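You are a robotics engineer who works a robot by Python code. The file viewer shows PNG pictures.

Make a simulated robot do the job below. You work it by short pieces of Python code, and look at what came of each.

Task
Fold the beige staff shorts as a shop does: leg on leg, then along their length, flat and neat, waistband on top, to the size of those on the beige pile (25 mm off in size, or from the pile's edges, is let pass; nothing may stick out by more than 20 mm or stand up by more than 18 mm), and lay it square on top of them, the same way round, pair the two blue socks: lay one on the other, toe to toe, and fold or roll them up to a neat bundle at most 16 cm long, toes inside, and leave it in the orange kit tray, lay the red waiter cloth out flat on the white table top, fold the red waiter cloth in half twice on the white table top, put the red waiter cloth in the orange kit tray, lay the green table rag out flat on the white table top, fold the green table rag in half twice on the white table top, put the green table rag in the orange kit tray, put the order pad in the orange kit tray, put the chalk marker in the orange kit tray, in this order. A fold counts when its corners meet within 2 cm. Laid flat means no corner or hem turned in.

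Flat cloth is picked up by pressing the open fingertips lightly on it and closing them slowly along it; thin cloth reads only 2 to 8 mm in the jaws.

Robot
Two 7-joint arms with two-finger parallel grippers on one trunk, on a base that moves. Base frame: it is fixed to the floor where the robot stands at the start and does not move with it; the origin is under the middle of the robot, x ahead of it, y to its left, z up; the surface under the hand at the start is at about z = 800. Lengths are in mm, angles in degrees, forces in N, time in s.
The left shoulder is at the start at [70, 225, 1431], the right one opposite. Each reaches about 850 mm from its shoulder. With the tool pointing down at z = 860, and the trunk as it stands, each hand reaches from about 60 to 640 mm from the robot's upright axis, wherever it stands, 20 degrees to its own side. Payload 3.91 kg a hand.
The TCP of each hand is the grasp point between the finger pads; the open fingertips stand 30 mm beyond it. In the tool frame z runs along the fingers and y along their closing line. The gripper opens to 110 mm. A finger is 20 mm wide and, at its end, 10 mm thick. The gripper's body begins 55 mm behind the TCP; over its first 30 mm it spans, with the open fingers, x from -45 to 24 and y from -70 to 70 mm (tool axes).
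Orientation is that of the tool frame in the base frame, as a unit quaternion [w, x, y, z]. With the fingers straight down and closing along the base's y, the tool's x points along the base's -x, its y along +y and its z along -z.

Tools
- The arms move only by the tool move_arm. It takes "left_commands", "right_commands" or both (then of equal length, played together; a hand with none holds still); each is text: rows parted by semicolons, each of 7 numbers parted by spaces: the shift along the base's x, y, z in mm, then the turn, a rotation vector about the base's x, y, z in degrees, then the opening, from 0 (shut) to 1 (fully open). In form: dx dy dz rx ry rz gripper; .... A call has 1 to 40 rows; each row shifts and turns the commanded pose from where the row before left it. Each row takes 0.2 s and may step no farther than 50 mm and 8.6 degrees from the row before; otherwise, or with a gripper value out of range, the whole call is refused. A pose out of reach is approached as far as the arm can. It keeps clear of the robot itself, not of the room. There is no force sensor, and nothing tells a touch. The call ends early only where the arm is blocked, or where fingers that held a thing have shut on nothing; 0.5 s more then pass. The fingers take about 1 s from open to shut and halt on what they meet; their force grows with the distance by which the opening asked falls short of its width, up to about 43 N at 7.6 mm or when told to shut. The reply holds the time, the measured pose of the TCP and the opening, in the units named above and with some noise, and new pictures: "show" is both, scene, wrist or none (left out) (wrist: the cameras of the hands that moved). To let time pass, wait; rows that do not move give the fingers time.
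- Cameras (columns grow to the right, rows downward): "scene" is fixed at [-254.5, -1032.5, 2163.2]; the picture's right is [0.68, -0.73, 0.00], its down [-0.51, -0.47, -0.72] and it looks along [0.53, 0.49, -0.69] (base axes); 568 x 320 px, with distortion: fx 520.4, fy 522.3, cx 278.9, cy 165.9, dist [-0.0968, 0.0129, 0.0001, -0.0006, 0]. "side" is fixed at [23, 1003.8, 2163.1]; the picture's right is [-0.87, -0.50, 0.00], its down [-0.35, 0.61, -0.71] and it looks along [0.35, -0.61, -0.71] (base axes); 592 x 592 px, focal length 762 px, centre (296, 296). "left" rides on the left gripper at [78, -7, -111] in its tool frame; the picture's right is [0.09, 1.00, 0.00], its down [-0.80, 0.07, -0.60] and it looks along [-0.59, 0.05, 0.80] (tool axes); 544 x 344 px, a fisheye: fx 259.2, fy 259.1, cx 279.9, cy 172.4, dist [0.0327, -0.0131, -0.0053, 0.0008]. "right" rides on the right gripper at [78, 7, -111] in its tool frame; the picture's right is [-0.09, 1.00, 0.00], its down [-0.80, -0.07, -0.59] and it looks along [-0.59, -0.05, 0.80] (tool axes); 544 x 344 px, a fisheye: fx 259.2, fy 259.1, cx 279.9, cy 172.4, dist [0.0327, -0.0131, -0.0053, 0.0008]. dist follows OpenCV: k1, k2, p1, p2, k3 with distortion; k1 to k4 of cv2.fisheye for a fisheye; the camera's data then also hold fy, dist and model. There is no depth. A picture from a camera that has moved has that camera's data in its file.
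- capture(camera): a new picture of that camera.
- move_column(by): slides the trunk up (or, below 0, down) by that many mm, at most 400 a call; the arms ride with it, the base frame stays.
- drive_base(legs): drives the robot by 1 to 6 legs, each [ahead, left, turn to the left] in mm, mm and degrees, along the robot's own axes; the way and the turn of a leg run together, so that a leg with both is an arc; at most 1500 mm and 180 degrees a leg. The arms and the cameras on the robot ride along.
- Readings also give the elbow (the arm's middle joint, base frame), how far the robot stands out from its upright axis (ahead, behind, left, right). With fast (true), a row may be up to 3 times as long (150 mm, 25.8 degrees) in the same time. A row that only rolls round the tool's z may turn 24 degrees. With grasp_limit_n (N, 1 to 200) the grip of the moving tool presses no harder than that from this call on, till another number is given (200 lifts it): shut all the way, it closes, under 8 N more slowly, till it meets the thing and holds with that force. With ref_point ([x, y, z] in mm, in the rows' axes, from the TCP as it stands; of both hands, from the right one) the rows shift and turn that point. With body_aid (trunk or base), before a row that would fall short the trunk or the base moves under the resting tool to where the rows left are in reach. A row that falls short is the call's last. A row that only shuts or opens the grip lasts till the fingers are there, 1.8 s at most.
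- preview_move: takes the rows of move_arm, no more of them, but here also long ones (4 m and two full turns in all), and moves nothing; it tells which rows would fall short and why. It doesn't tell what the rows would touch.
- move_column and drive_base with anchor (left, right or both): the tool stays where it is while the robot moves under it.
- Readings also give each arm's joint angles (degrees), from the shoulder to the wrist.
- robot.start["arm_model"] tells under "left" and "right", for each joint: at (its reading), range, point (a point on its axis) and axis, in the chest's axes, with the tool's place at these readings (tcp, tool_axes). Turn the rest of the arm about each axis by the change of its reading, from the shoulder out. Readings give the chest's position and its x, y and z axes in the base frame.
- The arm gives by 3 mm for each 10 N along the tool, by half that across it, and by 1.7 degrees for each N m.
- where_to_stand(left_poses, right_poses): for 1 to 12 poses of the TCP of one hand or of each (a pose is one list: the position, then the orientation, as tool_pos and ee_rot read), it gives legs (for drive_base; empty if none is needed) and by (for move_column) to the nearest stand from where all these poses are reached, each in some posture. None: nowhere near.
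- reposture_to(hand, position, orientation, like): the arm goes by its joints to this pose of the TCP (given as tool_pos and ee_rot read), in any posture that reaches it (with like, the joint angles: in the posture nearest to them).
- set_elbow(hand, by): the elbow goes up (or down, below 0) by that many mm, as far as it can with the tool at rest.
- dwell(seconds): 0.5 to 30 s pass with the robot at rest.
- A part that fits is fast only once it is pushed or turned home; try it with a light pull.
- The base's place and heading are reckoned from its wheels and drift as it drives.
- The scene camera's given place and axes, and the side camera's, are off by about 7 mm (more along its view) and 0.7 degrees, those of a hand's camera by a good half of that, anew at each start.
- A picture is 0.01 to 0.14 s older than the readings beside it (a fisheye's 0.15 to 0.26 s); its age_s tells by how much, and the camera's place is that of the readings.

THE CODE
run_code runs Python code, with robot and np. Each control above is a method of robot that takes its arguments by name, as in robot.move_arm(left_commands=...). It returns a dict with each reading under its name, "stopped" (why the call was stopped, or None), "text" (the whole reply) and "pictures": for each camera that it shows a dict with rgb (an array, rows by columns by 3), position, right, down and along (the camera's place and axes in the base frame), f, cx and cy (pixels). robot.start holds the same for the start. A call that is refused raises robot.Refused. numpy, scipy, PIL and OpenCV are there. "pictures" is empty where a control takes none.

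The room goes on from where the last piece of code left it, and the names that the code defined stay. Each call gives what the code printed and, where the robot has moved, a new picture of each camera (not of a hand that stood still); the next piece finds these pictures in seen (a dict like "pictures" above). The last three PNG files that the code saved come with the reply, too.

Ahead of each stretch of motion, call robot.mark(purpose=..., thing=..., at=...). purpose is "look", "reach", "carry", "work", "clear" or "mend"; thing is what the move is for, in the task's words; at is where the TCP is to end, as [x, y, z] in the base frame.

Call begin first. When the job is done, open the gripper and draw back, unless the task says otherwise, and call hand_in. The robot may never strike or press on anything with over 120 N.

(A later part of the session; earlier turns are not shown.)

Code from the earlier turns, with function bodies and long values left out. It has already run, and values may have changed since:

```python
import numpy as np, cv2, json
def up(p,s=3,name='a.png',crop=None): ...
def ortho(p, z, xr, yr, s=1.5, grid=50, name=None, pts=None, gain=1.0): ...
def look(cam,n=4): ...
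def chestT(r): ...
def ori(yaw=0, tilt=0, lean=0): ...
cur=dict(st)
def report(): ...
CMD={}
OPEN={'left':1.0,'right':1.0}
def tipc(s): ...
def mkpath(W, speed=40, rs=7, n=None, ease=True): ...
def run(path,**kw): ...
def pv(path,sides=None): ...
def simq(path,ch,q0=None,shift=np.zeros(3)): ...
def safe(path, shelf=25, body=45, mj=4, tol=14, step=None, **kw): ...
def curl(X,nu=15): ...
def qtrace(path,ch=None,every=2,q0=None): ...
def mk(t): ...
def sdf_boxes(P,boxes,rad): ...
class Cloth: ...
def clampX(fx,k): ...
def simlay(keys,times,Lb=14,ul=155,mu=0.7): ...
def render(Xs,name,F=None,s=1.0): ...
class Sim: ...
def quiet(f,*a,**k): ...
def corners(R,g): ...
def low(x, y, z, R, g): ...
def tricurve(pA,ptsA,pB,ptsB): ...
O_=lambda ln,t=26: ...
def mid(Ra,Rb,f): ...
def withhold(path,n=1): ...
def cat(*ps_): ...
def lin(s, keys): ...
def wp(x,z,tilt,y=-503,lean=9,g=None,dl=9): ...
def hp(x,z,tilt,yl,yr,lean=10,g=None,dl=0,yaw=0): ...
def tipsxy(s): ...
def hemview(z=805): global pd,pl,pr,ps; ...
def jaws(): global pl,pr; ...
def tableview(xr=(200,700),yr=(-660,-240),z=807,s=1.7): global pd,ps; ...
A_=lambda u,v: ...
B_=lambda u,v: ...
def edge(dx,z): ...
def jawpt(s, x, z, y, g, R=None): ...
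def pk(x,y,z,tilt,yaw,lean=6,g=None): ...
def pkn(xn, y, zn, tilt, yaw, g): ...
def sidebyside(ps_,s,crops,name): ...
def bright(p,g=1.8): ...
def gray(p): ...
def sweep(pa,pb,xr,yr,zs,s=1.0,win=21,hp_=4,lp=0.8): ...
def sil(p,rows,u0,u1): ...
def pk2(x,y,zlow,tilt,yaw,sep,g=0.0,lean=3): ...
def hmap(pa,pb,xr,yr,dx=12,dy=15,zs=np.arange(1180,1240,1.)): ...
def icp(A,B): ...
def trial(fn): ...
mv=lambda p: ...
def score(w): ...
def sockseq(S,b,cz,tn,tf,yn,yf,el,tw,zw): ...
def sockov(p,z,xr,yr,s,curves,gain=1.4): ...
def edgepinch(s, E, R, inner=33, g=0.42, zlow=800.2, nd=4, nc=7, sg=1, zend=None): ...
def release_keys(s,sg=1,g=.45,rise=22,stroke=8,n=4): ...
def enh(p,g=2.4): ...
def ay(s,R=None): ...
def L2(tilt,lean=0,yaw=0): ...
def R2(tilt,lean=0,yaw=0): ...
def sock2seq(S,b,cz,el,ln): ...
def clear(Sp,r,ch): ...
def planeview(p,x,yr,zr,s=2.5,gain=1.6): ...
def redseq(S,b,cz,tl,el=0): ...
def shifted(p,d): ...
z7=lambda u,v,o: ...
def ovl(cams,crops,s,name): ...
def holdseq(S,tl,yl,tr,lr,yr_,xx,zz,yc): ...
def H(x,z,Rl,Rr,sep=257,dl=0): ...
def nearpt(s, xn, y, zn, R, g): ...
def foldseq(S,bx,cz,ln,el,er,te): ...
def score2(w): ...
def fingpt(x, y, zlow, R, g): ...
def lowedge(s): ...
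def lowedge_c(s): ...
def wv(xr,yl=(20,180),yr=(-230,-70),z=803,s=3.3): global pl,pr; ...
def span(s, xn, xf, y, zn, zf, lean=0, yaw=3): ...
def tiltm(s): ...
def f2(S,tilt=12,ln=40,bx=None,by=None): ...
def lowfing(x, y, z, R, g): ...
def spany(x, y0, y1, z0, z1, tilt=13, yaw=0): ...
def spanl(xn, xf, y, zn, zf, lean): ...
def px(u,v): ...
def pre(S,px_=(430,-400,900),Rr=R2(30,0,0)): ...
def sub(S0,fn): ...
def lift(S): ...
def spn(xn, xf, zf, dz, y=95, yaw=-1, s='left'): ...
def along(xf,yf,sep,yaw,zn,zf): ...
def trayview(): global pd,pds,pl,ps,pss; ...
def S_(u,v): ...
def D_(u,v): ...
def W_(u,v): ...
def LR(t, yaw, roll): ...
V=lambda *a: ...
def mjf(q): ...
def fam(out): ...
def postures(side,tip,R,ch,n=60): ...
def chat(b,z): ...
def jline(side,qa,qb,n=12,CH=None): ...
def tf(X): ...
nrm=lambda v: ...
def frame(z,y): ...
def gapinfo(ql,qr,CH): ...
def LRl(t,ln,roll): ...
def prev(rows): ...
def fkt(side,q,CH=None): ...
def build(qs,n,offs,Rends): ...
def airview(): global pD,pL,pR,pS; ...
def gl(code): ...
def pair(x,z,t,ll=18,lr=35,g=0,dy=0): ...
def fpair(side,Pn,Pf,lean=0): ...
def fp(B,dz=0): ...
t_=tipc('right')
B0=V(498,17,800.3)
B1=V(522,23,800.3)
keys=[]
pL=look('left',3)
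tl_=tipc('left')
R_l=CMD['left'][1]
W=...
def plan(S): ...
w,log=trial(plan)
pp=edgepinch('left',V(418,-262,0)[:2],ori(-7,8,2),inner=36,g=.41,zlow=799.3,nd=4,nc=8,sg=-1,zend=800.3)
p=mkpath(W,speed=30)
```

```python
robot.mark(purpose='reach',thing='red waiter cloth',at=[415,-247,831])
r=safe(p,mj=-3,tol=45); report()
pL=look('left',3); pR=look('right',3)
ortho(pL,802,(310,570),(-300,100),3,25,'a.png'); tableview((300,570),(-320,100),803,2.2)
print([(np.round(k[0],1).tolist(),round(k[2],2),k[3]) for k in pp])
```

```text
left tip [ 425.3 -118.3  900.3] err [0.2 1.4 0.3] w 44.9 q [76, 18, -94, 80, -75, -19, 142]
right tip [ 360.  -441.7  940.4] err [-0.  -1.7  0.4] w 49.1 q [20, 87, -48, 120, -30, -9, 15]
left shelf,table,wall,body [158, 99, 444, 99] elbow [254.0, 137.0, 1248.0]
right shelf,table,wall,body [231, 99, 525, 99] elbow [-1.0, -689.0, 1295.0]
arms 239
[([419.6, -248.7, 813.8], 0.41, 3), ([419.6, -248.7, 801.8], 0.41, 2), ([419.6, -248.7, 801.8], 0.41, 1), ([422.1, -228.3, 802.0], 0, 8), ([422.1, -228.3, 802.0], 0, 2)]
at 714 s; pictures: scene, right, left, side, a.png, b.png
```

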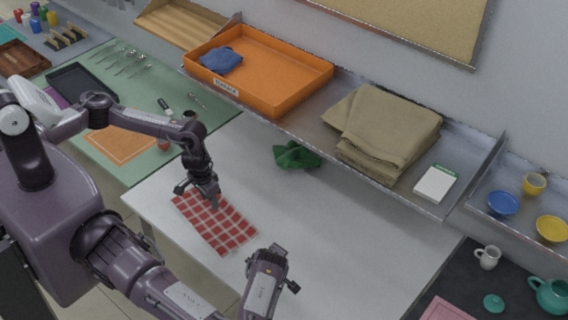

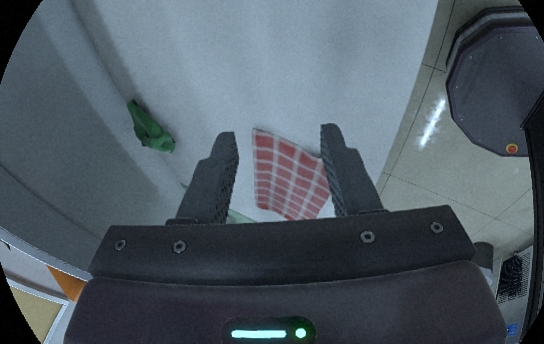

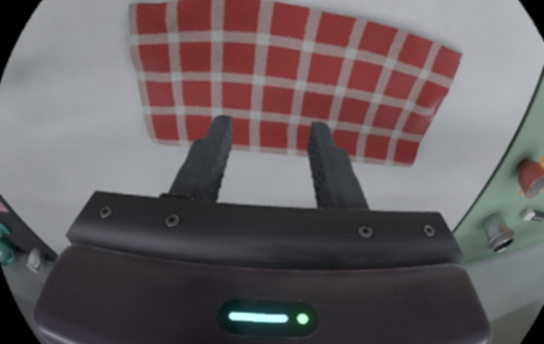

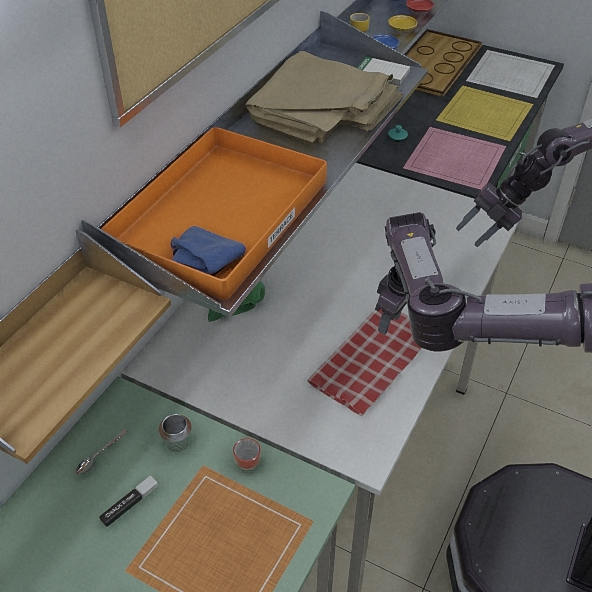

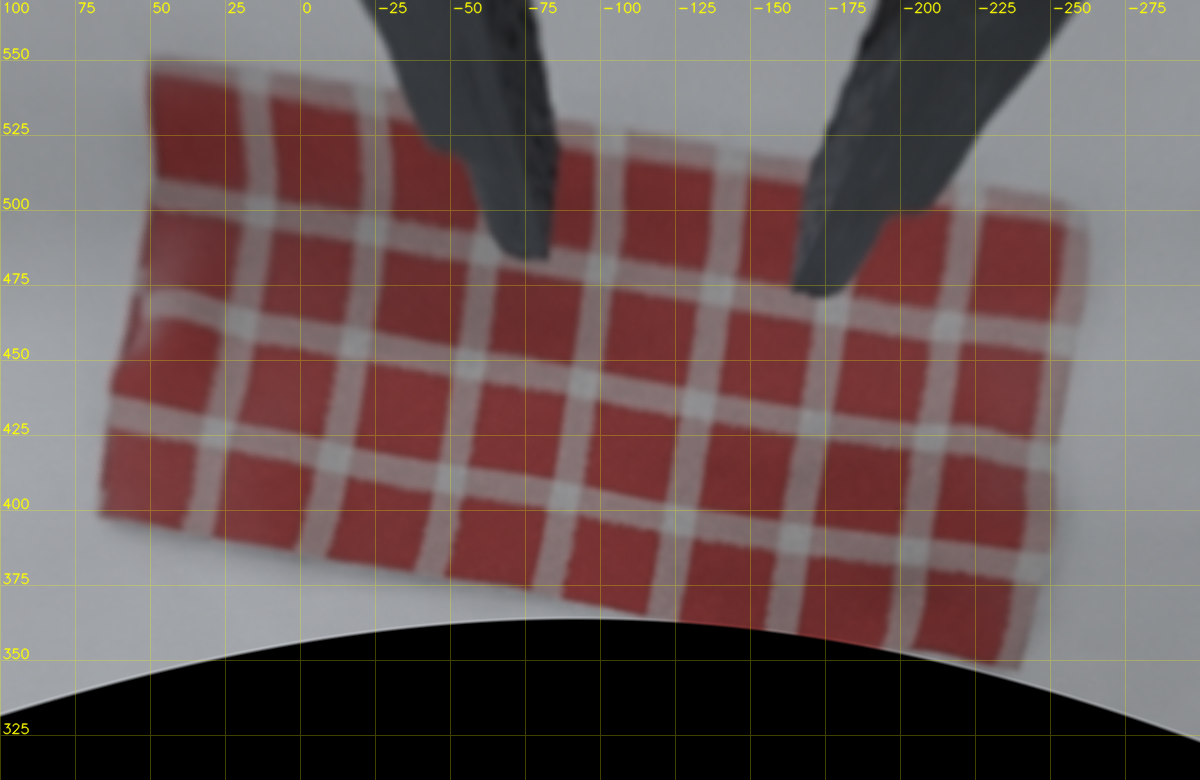

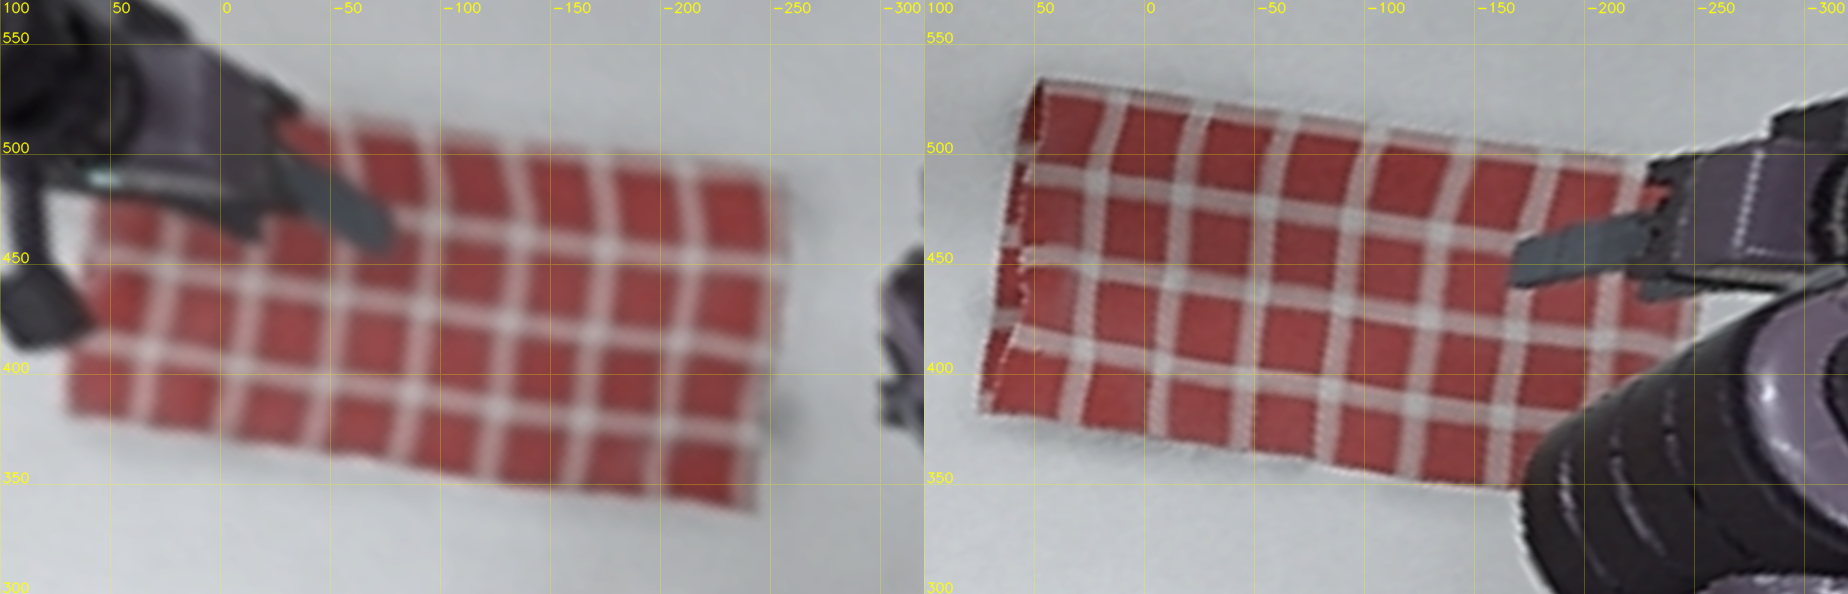

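```python
YAW=-9.4; e_=V(np.sin(np.radians(9.4)),np.cos(np.radians(9.4)),0)
keys=edgepinch('left',np.array([424.,-252.]),ori(YAW,6,2),inner=36.5,g=.41,zlow=799.3,nd=4,nc=8,sg=-1,zend=800.3)
print([(np.round(k[0],1).tolist(),round(k[2],2),k[3]) for k in keys])
p=mkpath({'left':[(V(422,-215,860),ori(YAW,6,2),.41),(keys[0][0],keys[0][1],.41)]},speed=28)
print(simq(p,chestT(cur)),str(pv(p))[:150])
r=safe(p,mj=-3,tol=45)
r=run(lin('left',keys[1:3])); print(tiltm('left'))
pL=look('left',3); ortho(pL,802,(340,520),(-310,-170),5,25,'a.png')
```

```text
[([426.3, -238.2, 813.5], 0.41, 3), ([426.3, -238.2, 801.5], 0.41, 2), ([426.3, -238.2, 801.5], 0.41, 1), ([429.6, -218.0, 801.7], 0, 8), ([429.6, -218.0, 801.7], 0, 2)]
{'left': ([147, 87, 434, 92], 9, 0, [68, -13, -101, 38, -66, -14, 131])} every row is in reach
left tip [ 427.1 -237.1  813.7] err [0.8 0.9 0.2] w 44.9 q [68, -12, -99, 40, -67, -16, 132]
left tip [ 426.7 -237.1  802.4] err [0.3 0.9 0.9] w 44.9 q [66, -13, -100, 38, -66, -16, 130]
(2.44, array([ 423.1, -259.3,  801.4]), array([ 430.2, -215. ,  803.4]))
at 716 s; pictures: scene, left, side, a.png
```

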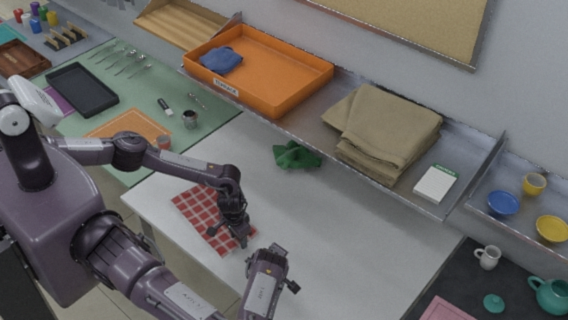

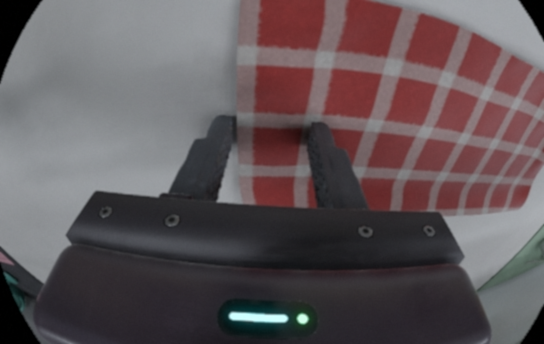

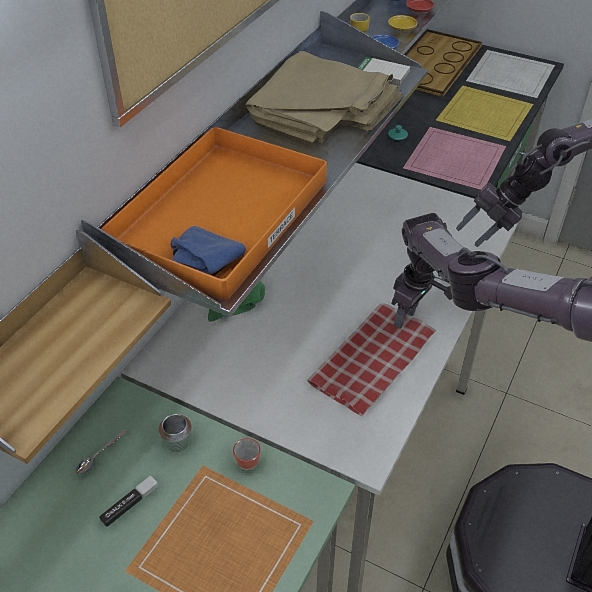

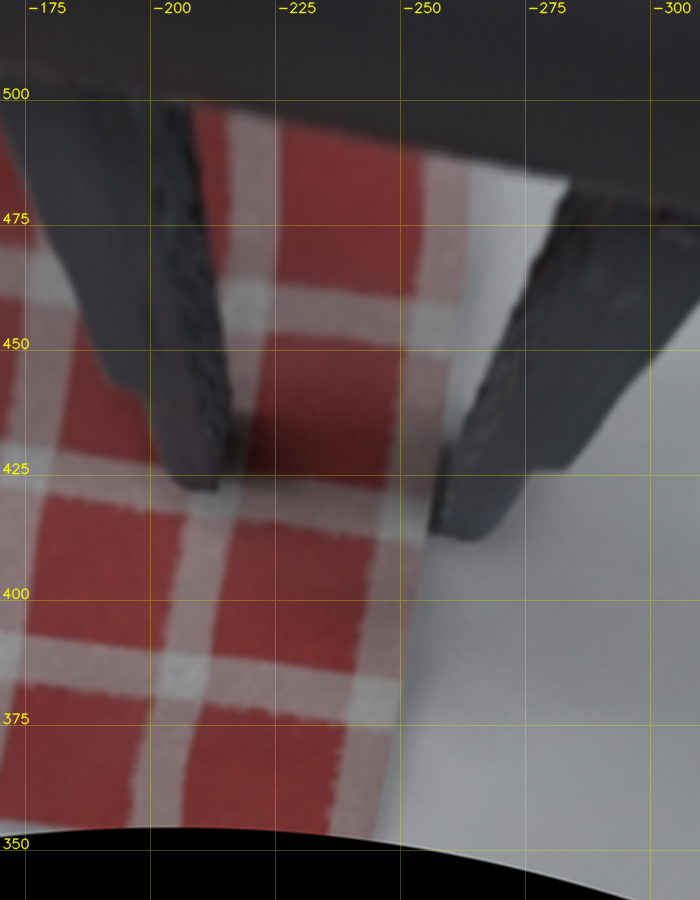

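```python
r=run(lin('left',[keys[3],(keys[4][0],keys[4][1],0,1)])); print(cur['left_grip_width'])
robot.mark(purpose='work',thing='red waiter cloth',at=[470,45,840])
SP=V(448.5,-96,0)
def fs(s,z,ln,t=8): return (SP+s*e_+V(0,0,z),ori(YAW,t,ln),0)
if cur['left_grip_width']>3:
    r=safe(mkpath({'left':[fs(-115,825,0),fs(-95,858,-6)]},speed=14),mj=-3,tol=45)
pL=look('left',3); up(pL,2.5,'c.png',(40,0,500,220)); tableview((300,570),(-320,100),803,2.2)
```

```text
left tip [ 430.  -217.6  803.1] err [0.5 0.1 1.4] w 2.5 q [68, -9, -102, 42, -65, -14, 132]
2.5
at 718 s; pictures: scene, left, side, c.png, b.png
```

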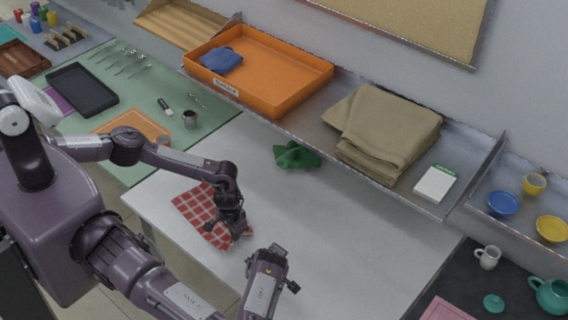

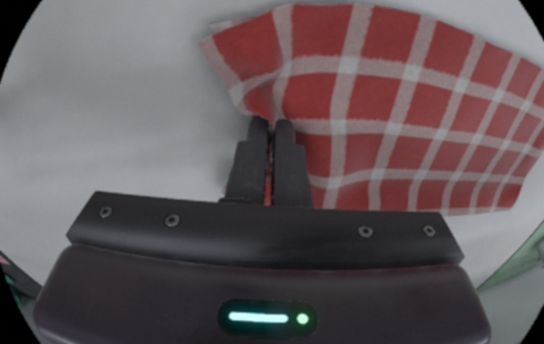

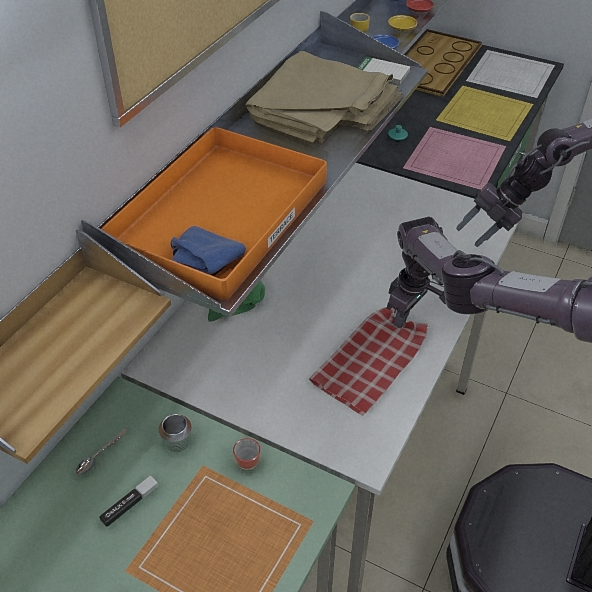

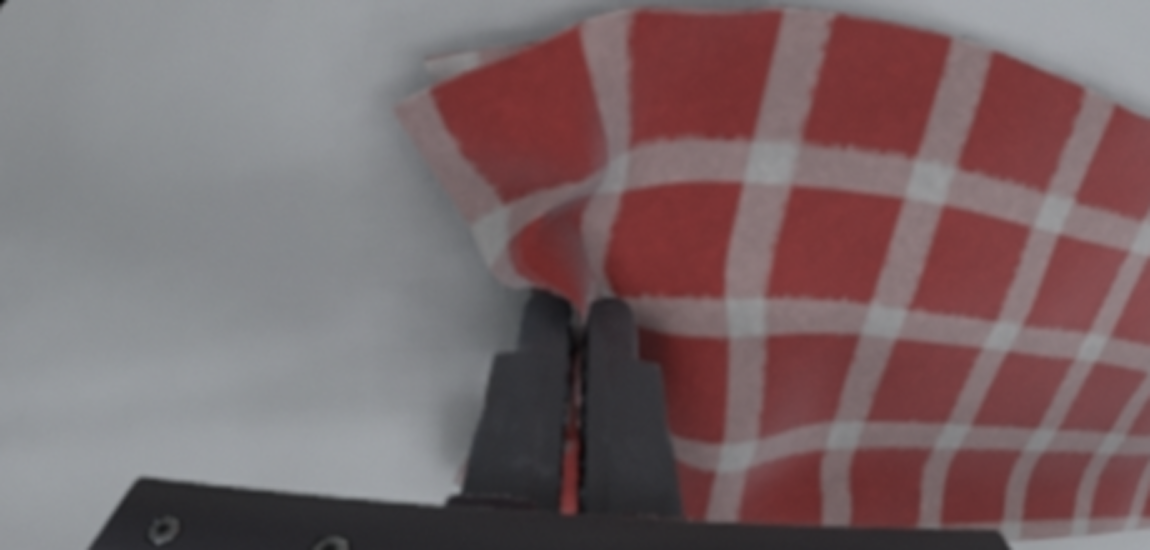

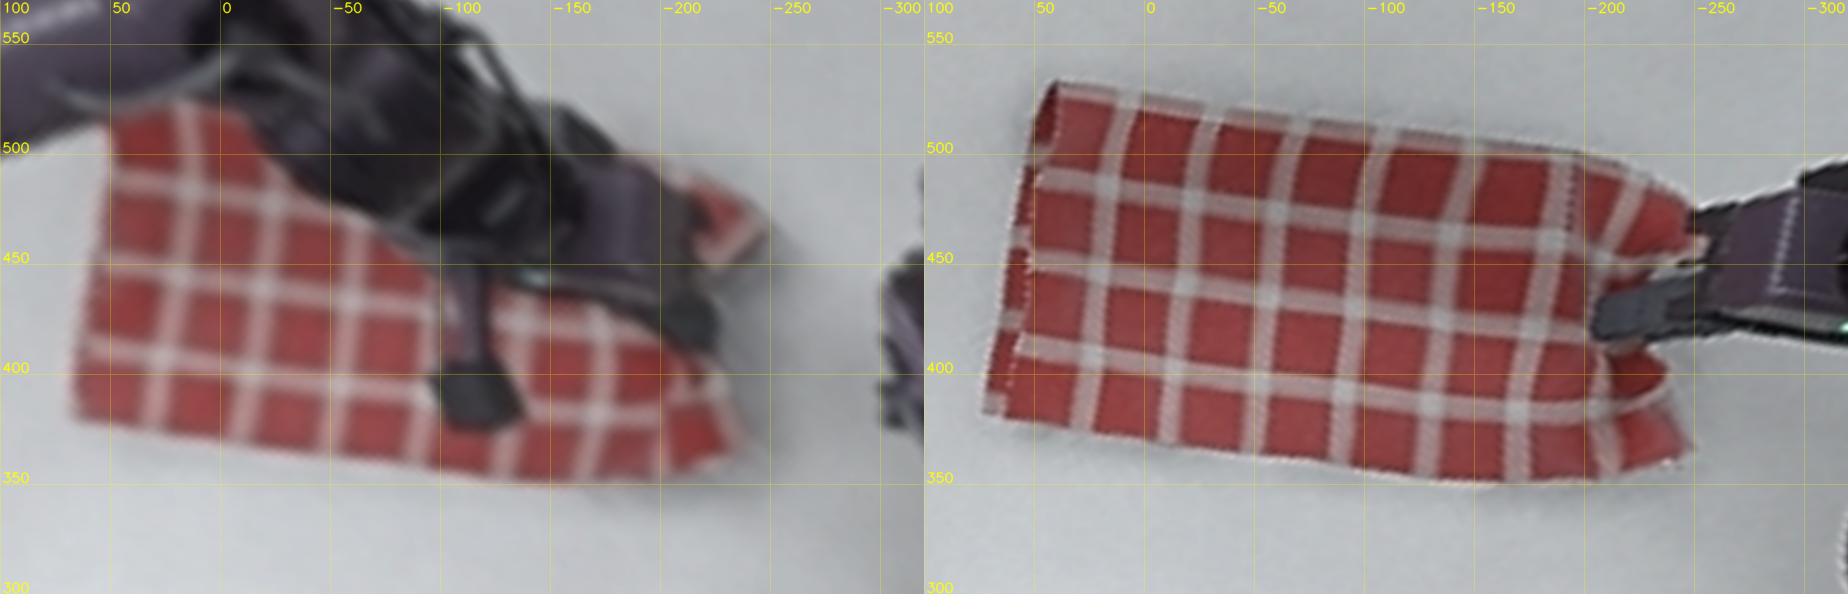

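```python
r=safe(mkpath({'left':[fs(-118,828,0,6)]},speed=14),mj=-3,tol=45)
pL=look('left',3); pR=look('right',4); up(pL,2.5,'c.png',(40,0,500,220)); up(pR,6,'a.png',(200,80,380,200))
```

```text
left tip [ 429.7 -210.6  827.8] err [ 0.6  1.5 -0.1] w 2.5 q [70, -4, -99, 51, -68, -15, 134]
at 719 s; pictures: scene, left, side, c.png, a.png
```

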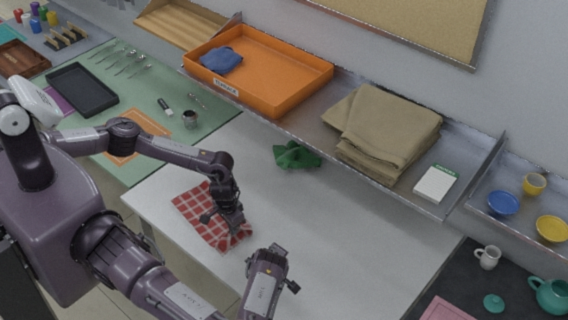

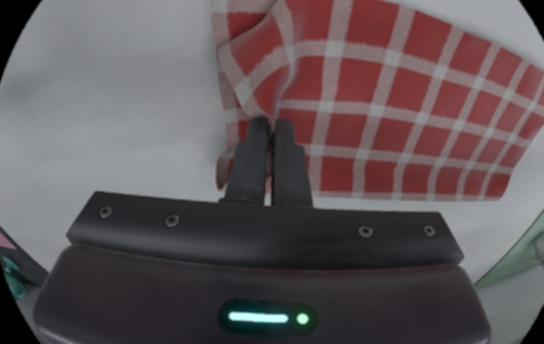

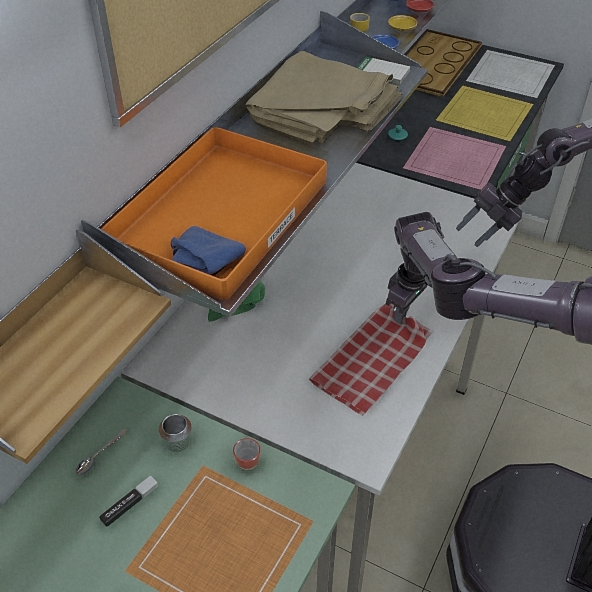

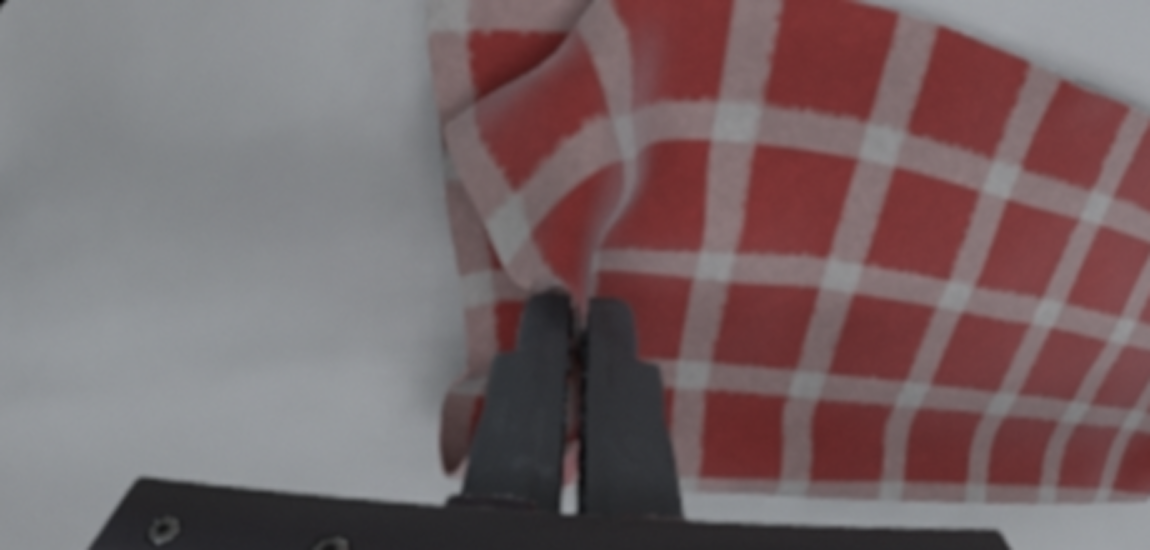

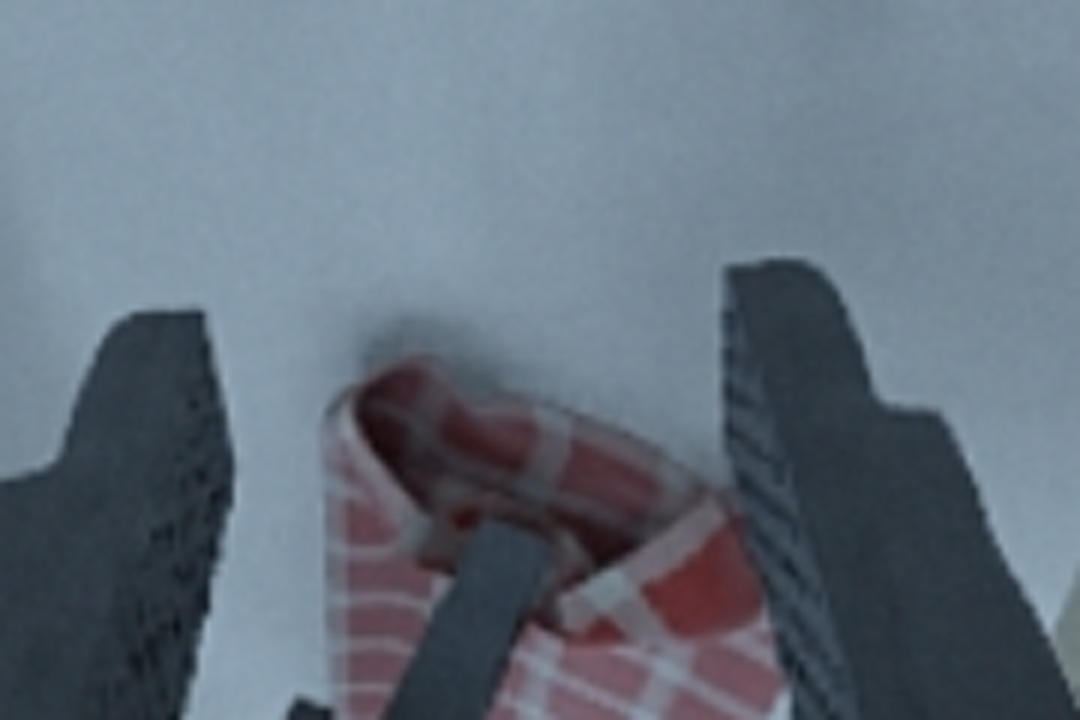

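```python
ortho(pL,801,(340,540),(-310,-150),5,25,'a.png')
keys=edgepinch('left',np.array([424.,-252.]),ori(YAW,16,2),inner=36.5,g=.41,zlow=799.3,nd=4,nc=8,sg=-1,zend=800.3)
print([(np.round(k[0],1).tolist(),round(k[2],2),k[3]) for k in keys])
```

```text
[([426.3, -238.2, 815.2], 0.41, 3), ([426.3, -238.2, 803.2], 0.41, 2), ([426.3, -238.2, 803.2], 0.41, 1), ([429.6, -218.0, 803.4], 0, 8), ([429.6, -218.0, 803.4], 0, 2)]
at 719 s; pictures: a.png
```

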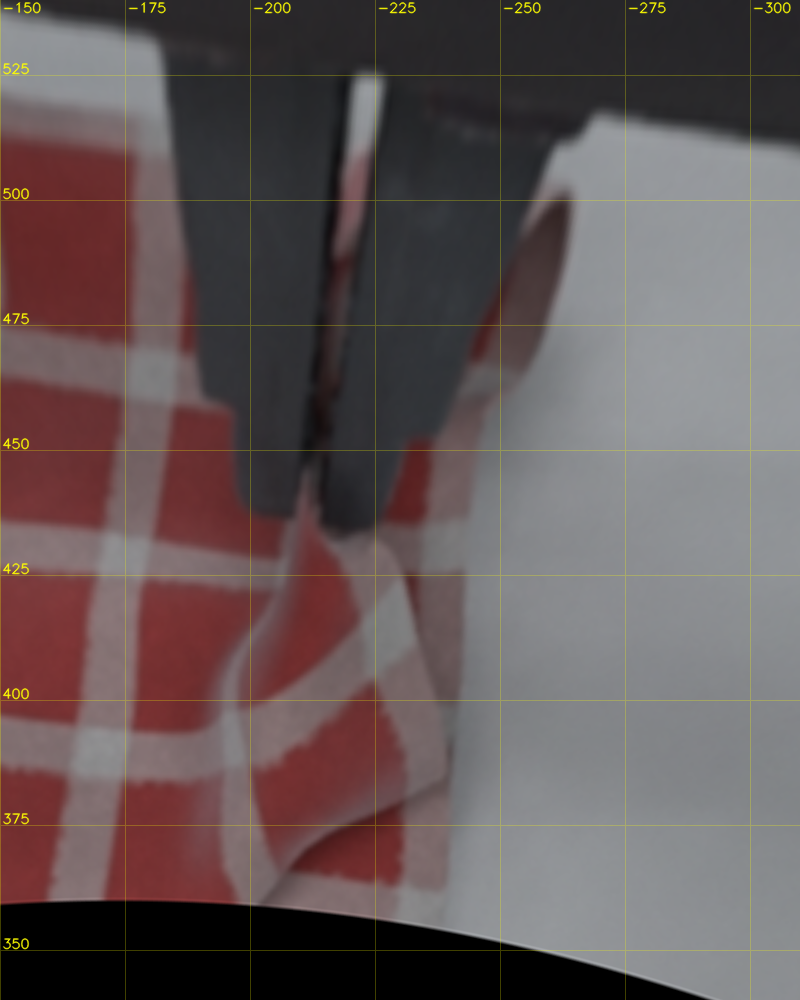

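```python
robot.mark(purpose='mend',thing='red waiter cloth',at=[423,-207,832])
keys=edgepinch('left',np.array([429.,-244.]),ori(YAW,16,2),inner=38,g=.54,zlow=798.9,nd=4,nc=9,sg=-1,zend=799.7)
print([(np.round(k[0],1).tolist(),round(k[2],2),k[3]) for k in keys])
k0=V(431,-219,807.5)
seq=[(k0+V(0,2,6),ori(YAW,12,0),0,2),(k0,ori(YAW,16,0),0,1),(k0-28*e_+V(0,0,1),ori(YAW,16,0),.54,4),(keys[1][0]+V(0,0,5),keys[1][1],.54,2),(keys[1][0],keys[1][1],.54,2)]
p=lin('left',seq); print(simq(p,chestT(cur)))
r=run(p); print(tiltm('left'))
pL=look('left',3); ortho(pL,802,(340,520),(-310,-170),5,25,'a.png'); up(pL,2.5,'c.png',(40,0,500,220))
```

```text
[([430.4, -235.8, 815.0], 0.54, 3), ([430.4, -235.8, 803.0], 0.54, 2), ([430.4, -235.8, 803.0], 0.54, 1), ([434.9, -208.5, 802.8], 0, 9), ([434.9, -208.5, 802.8], 0, 2)]
{'left': ([153, 74, 435, 99], 17, 0, [67, -5, -103, 54, -58, -25, 136])}
left tip [ 430.6 -234.1  804. ] err [0.3 1.6 0.9] w 58.8 q [67, -5, -104, 56, -58, -26, 138]
(2.33, array([ 425.9, -263.1,  802.8]), array([ 435.3, -205.1,  805.2]))
at 722 s; pictures: scene, left, side, a.png, c.png
```

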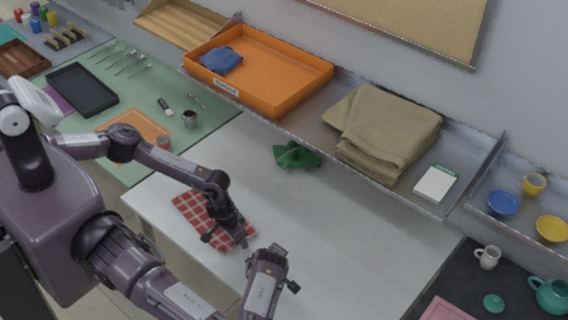

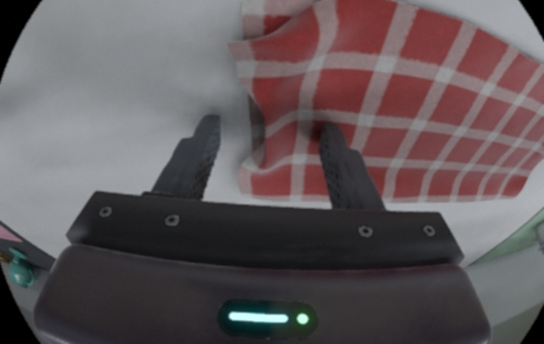

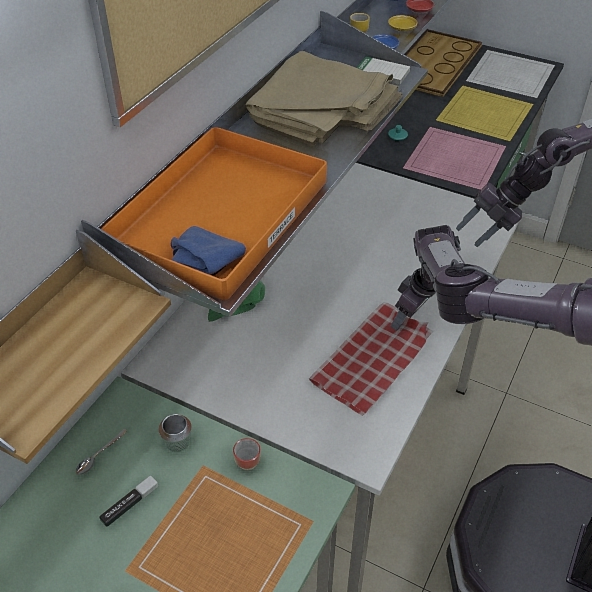

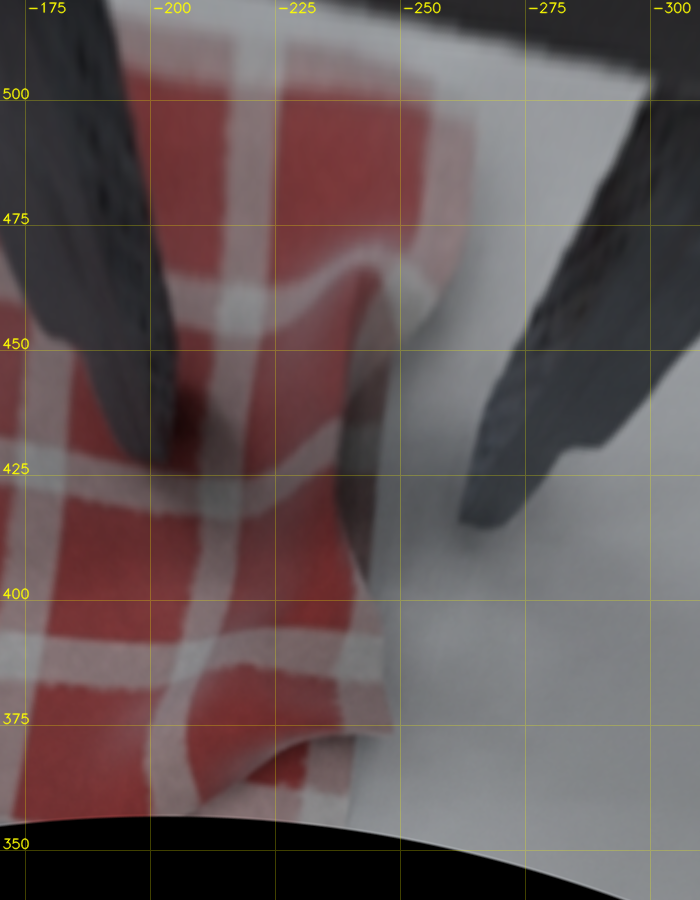

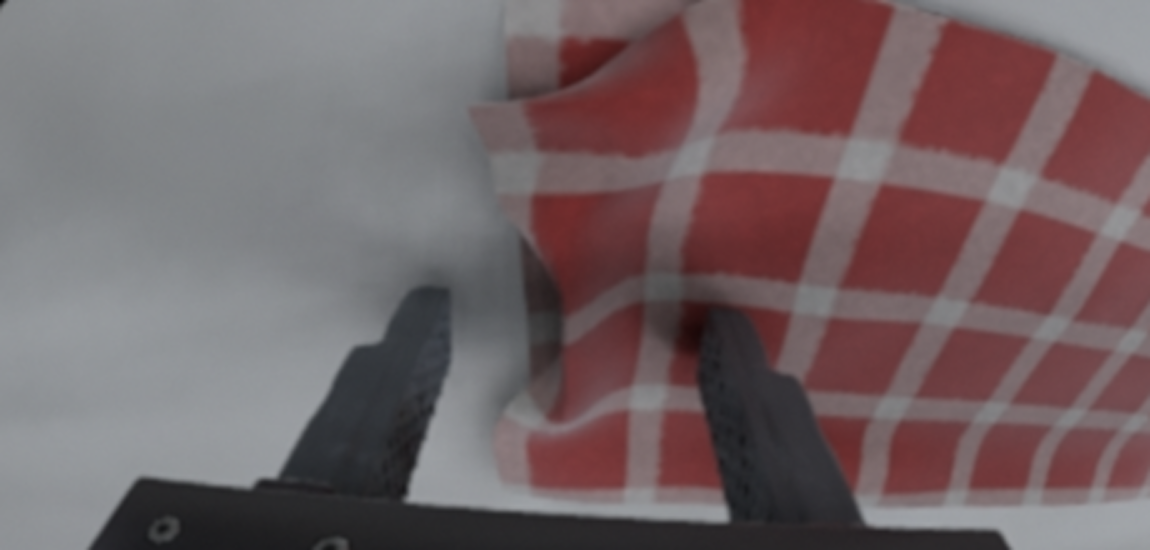

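```python
kk=keys[3]
r=run(lin('left',[(kk[0]+V(0,0,-.6),ori(YAW,16,2.6),0,10),(kk[0]+V(0,0,-.6),ori(YAW,16,2.6),0,1)])); print(cur['left_grip_width'],tiltm('left'))
pL=look('left',3); pR=look('right',4); up(pL,2.5,'c.png',(40,0,500,220)); up(pR,6,'a.png',(200,80,380,200))
```

```text
left tip [ 434.5 -207.5  804.1] err [-0.4  0.7  1.9] w 6.1 q [68, 0, -104, 59, -58, -26, 137]
6.1 (3.02, array([ 434. , -210.5,  803.9]), array([ 435. , -204.5,  804.3]))
at 724 s; pictures: scene, left, side, c.png, a.png
```

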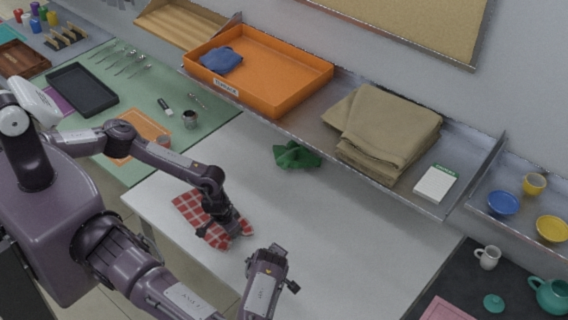

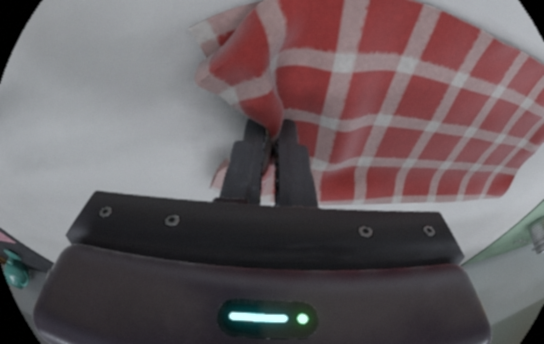

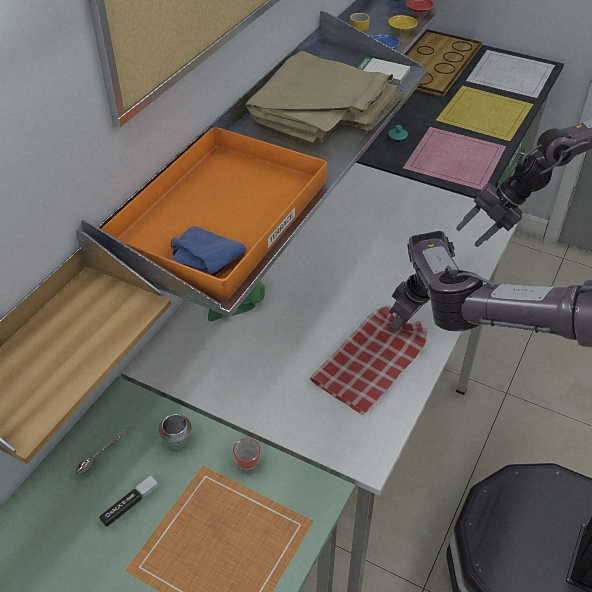

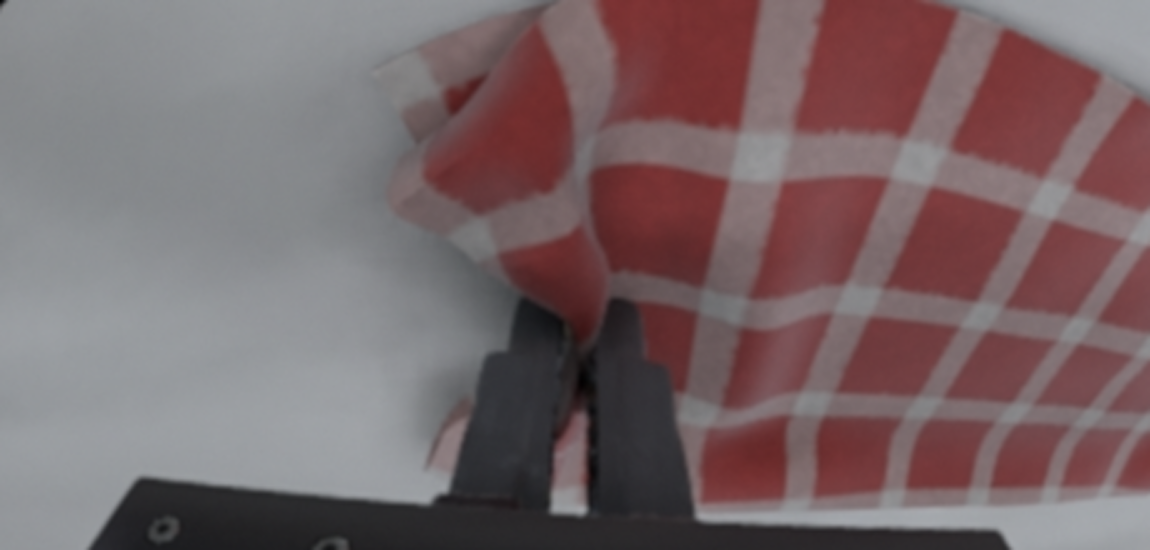

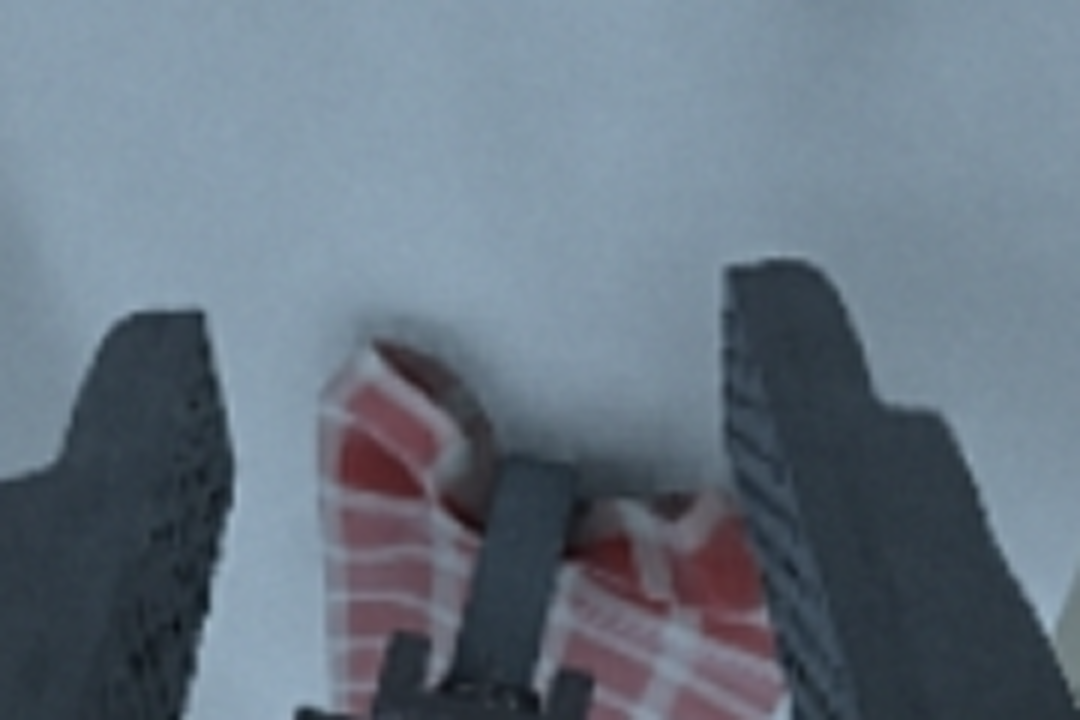

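```python
robot.mark(purpose='work',thing='red waiter cloth',at=[460,28,850])
W=[fs(-106,826,0,16),fs(-80,862,-10,16),fs(-5,895,-28,15),fs(62,872,-42,14),fs(100,832,-50,14)]
p=mkpath({'left':W},speed=17); print(simq(p,chestT(cur)),str(pv(p))[:150])
r=safe(p,mj=-3,tol=45); report()
pL=look('left',3); up(pL,2.5,'c.png',(40,0,500,220)); tableview((330,590),(-170,130),804,2.8)
```

```text
{'left': ([150, 30, 399, 99], 24, 0, [59, 40, -93, 55, -34, 41, 108])} every row is in reach
left tip [464.5   4.7 831.3] err [-0.2  1.9 -0.4] w 3.1 q [59, 41, -92, 56, -36, 40, 107]
left shelf,table,wall,body [167, 33, 402, 99] elbow [175.0, 243.0, 1195.0]
right shelf,table,wall,body [231, 99, 525, 99] elbow [-1.0, -689.0, 1295.0]
arms 310
at 729 s; pictures: scene, left, side, c.png, b.png
```

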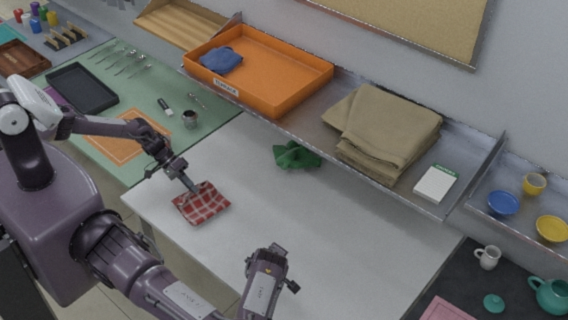

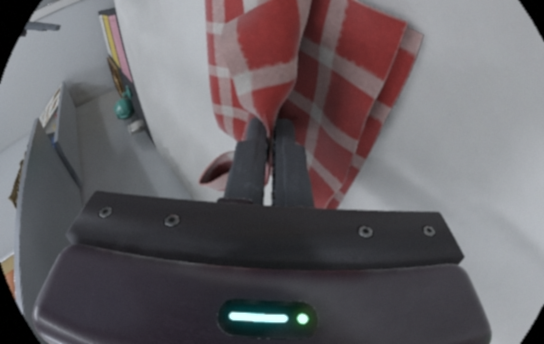

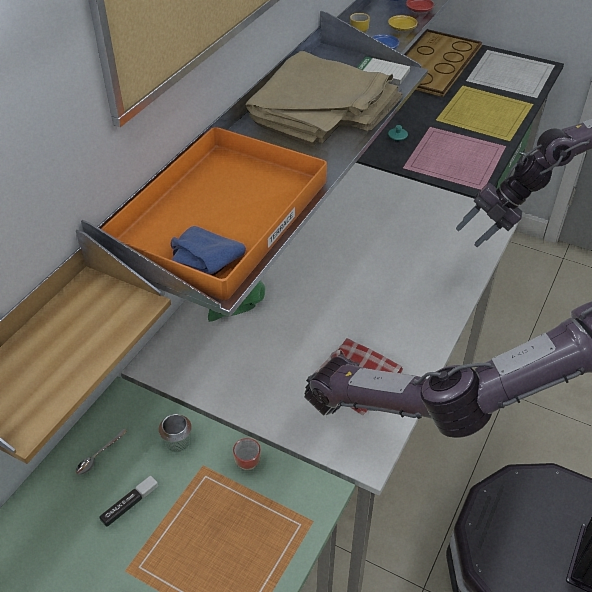

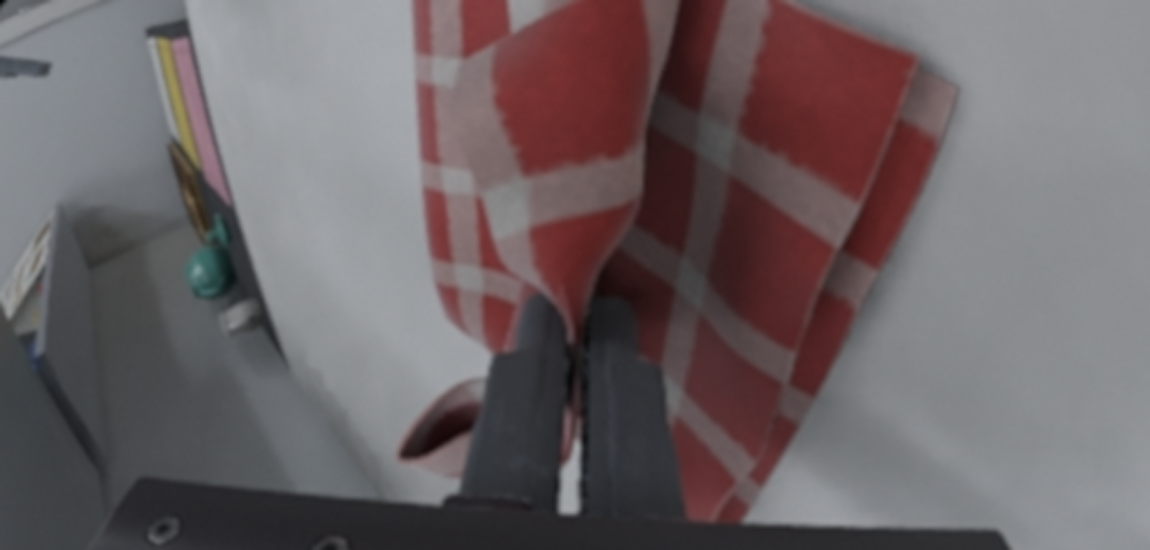

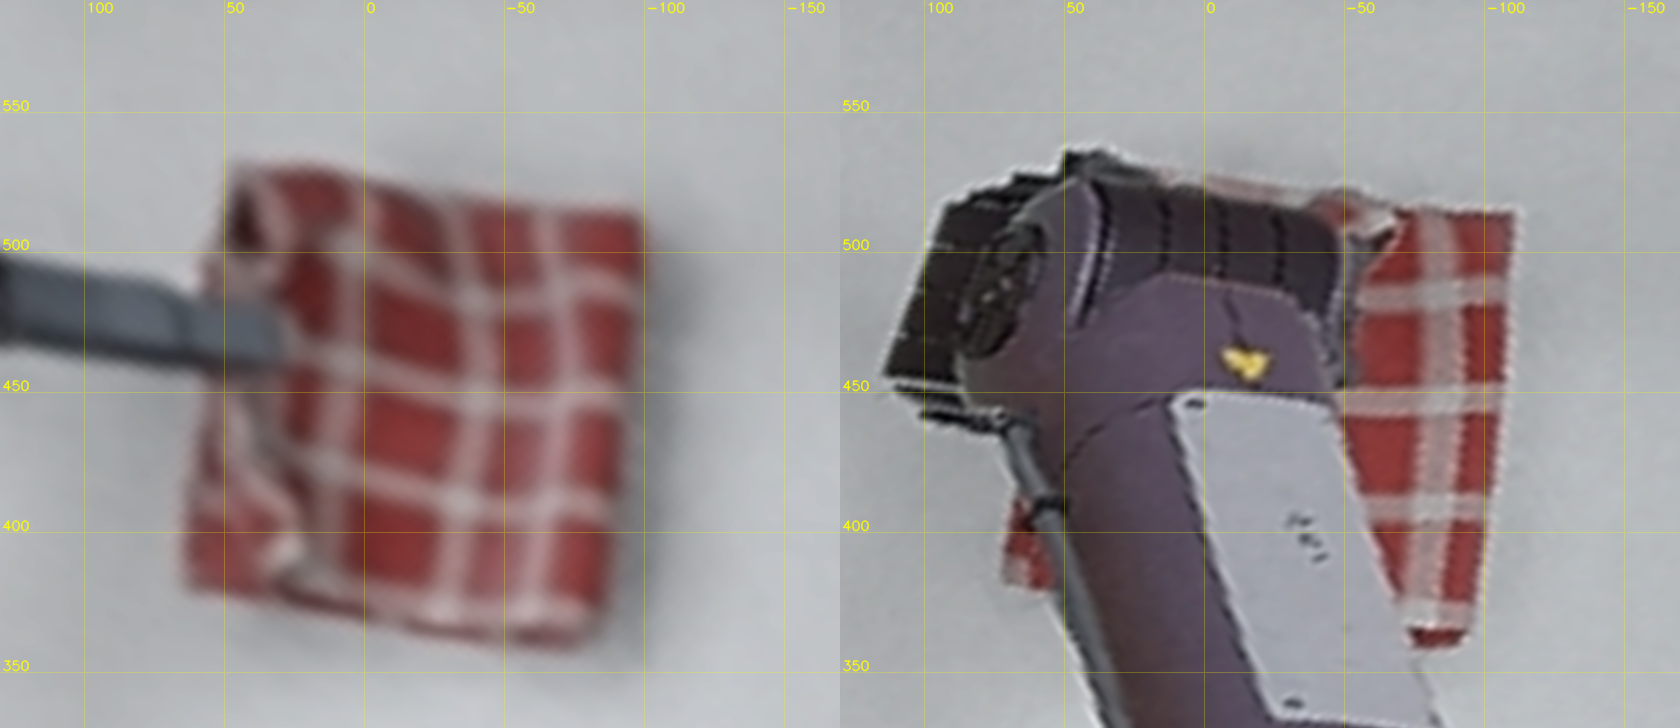

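```python
Rf=ori(YAW,14,-50)
def lf(s,z,g,R=Rf):
    q_=SP+s*e_; return (lowfing(q_[0],q_[1],z,R,g),R,g)
x_=lowfing(466,14,806,Rf,0); print(type(x_),x_)
```

```text
<class 'tuple'> (array([466.,  14., 806.]), array([[-0.9875348 ,  0.1049839 ,  0.11727491],
       [-0.02435995,  0.63415636, -0.772821  ],
       [-0.1555044 , -0.76604444, -0.62369407]]), 0)
at 729 s; pictures: none, as the robot has not moved
```

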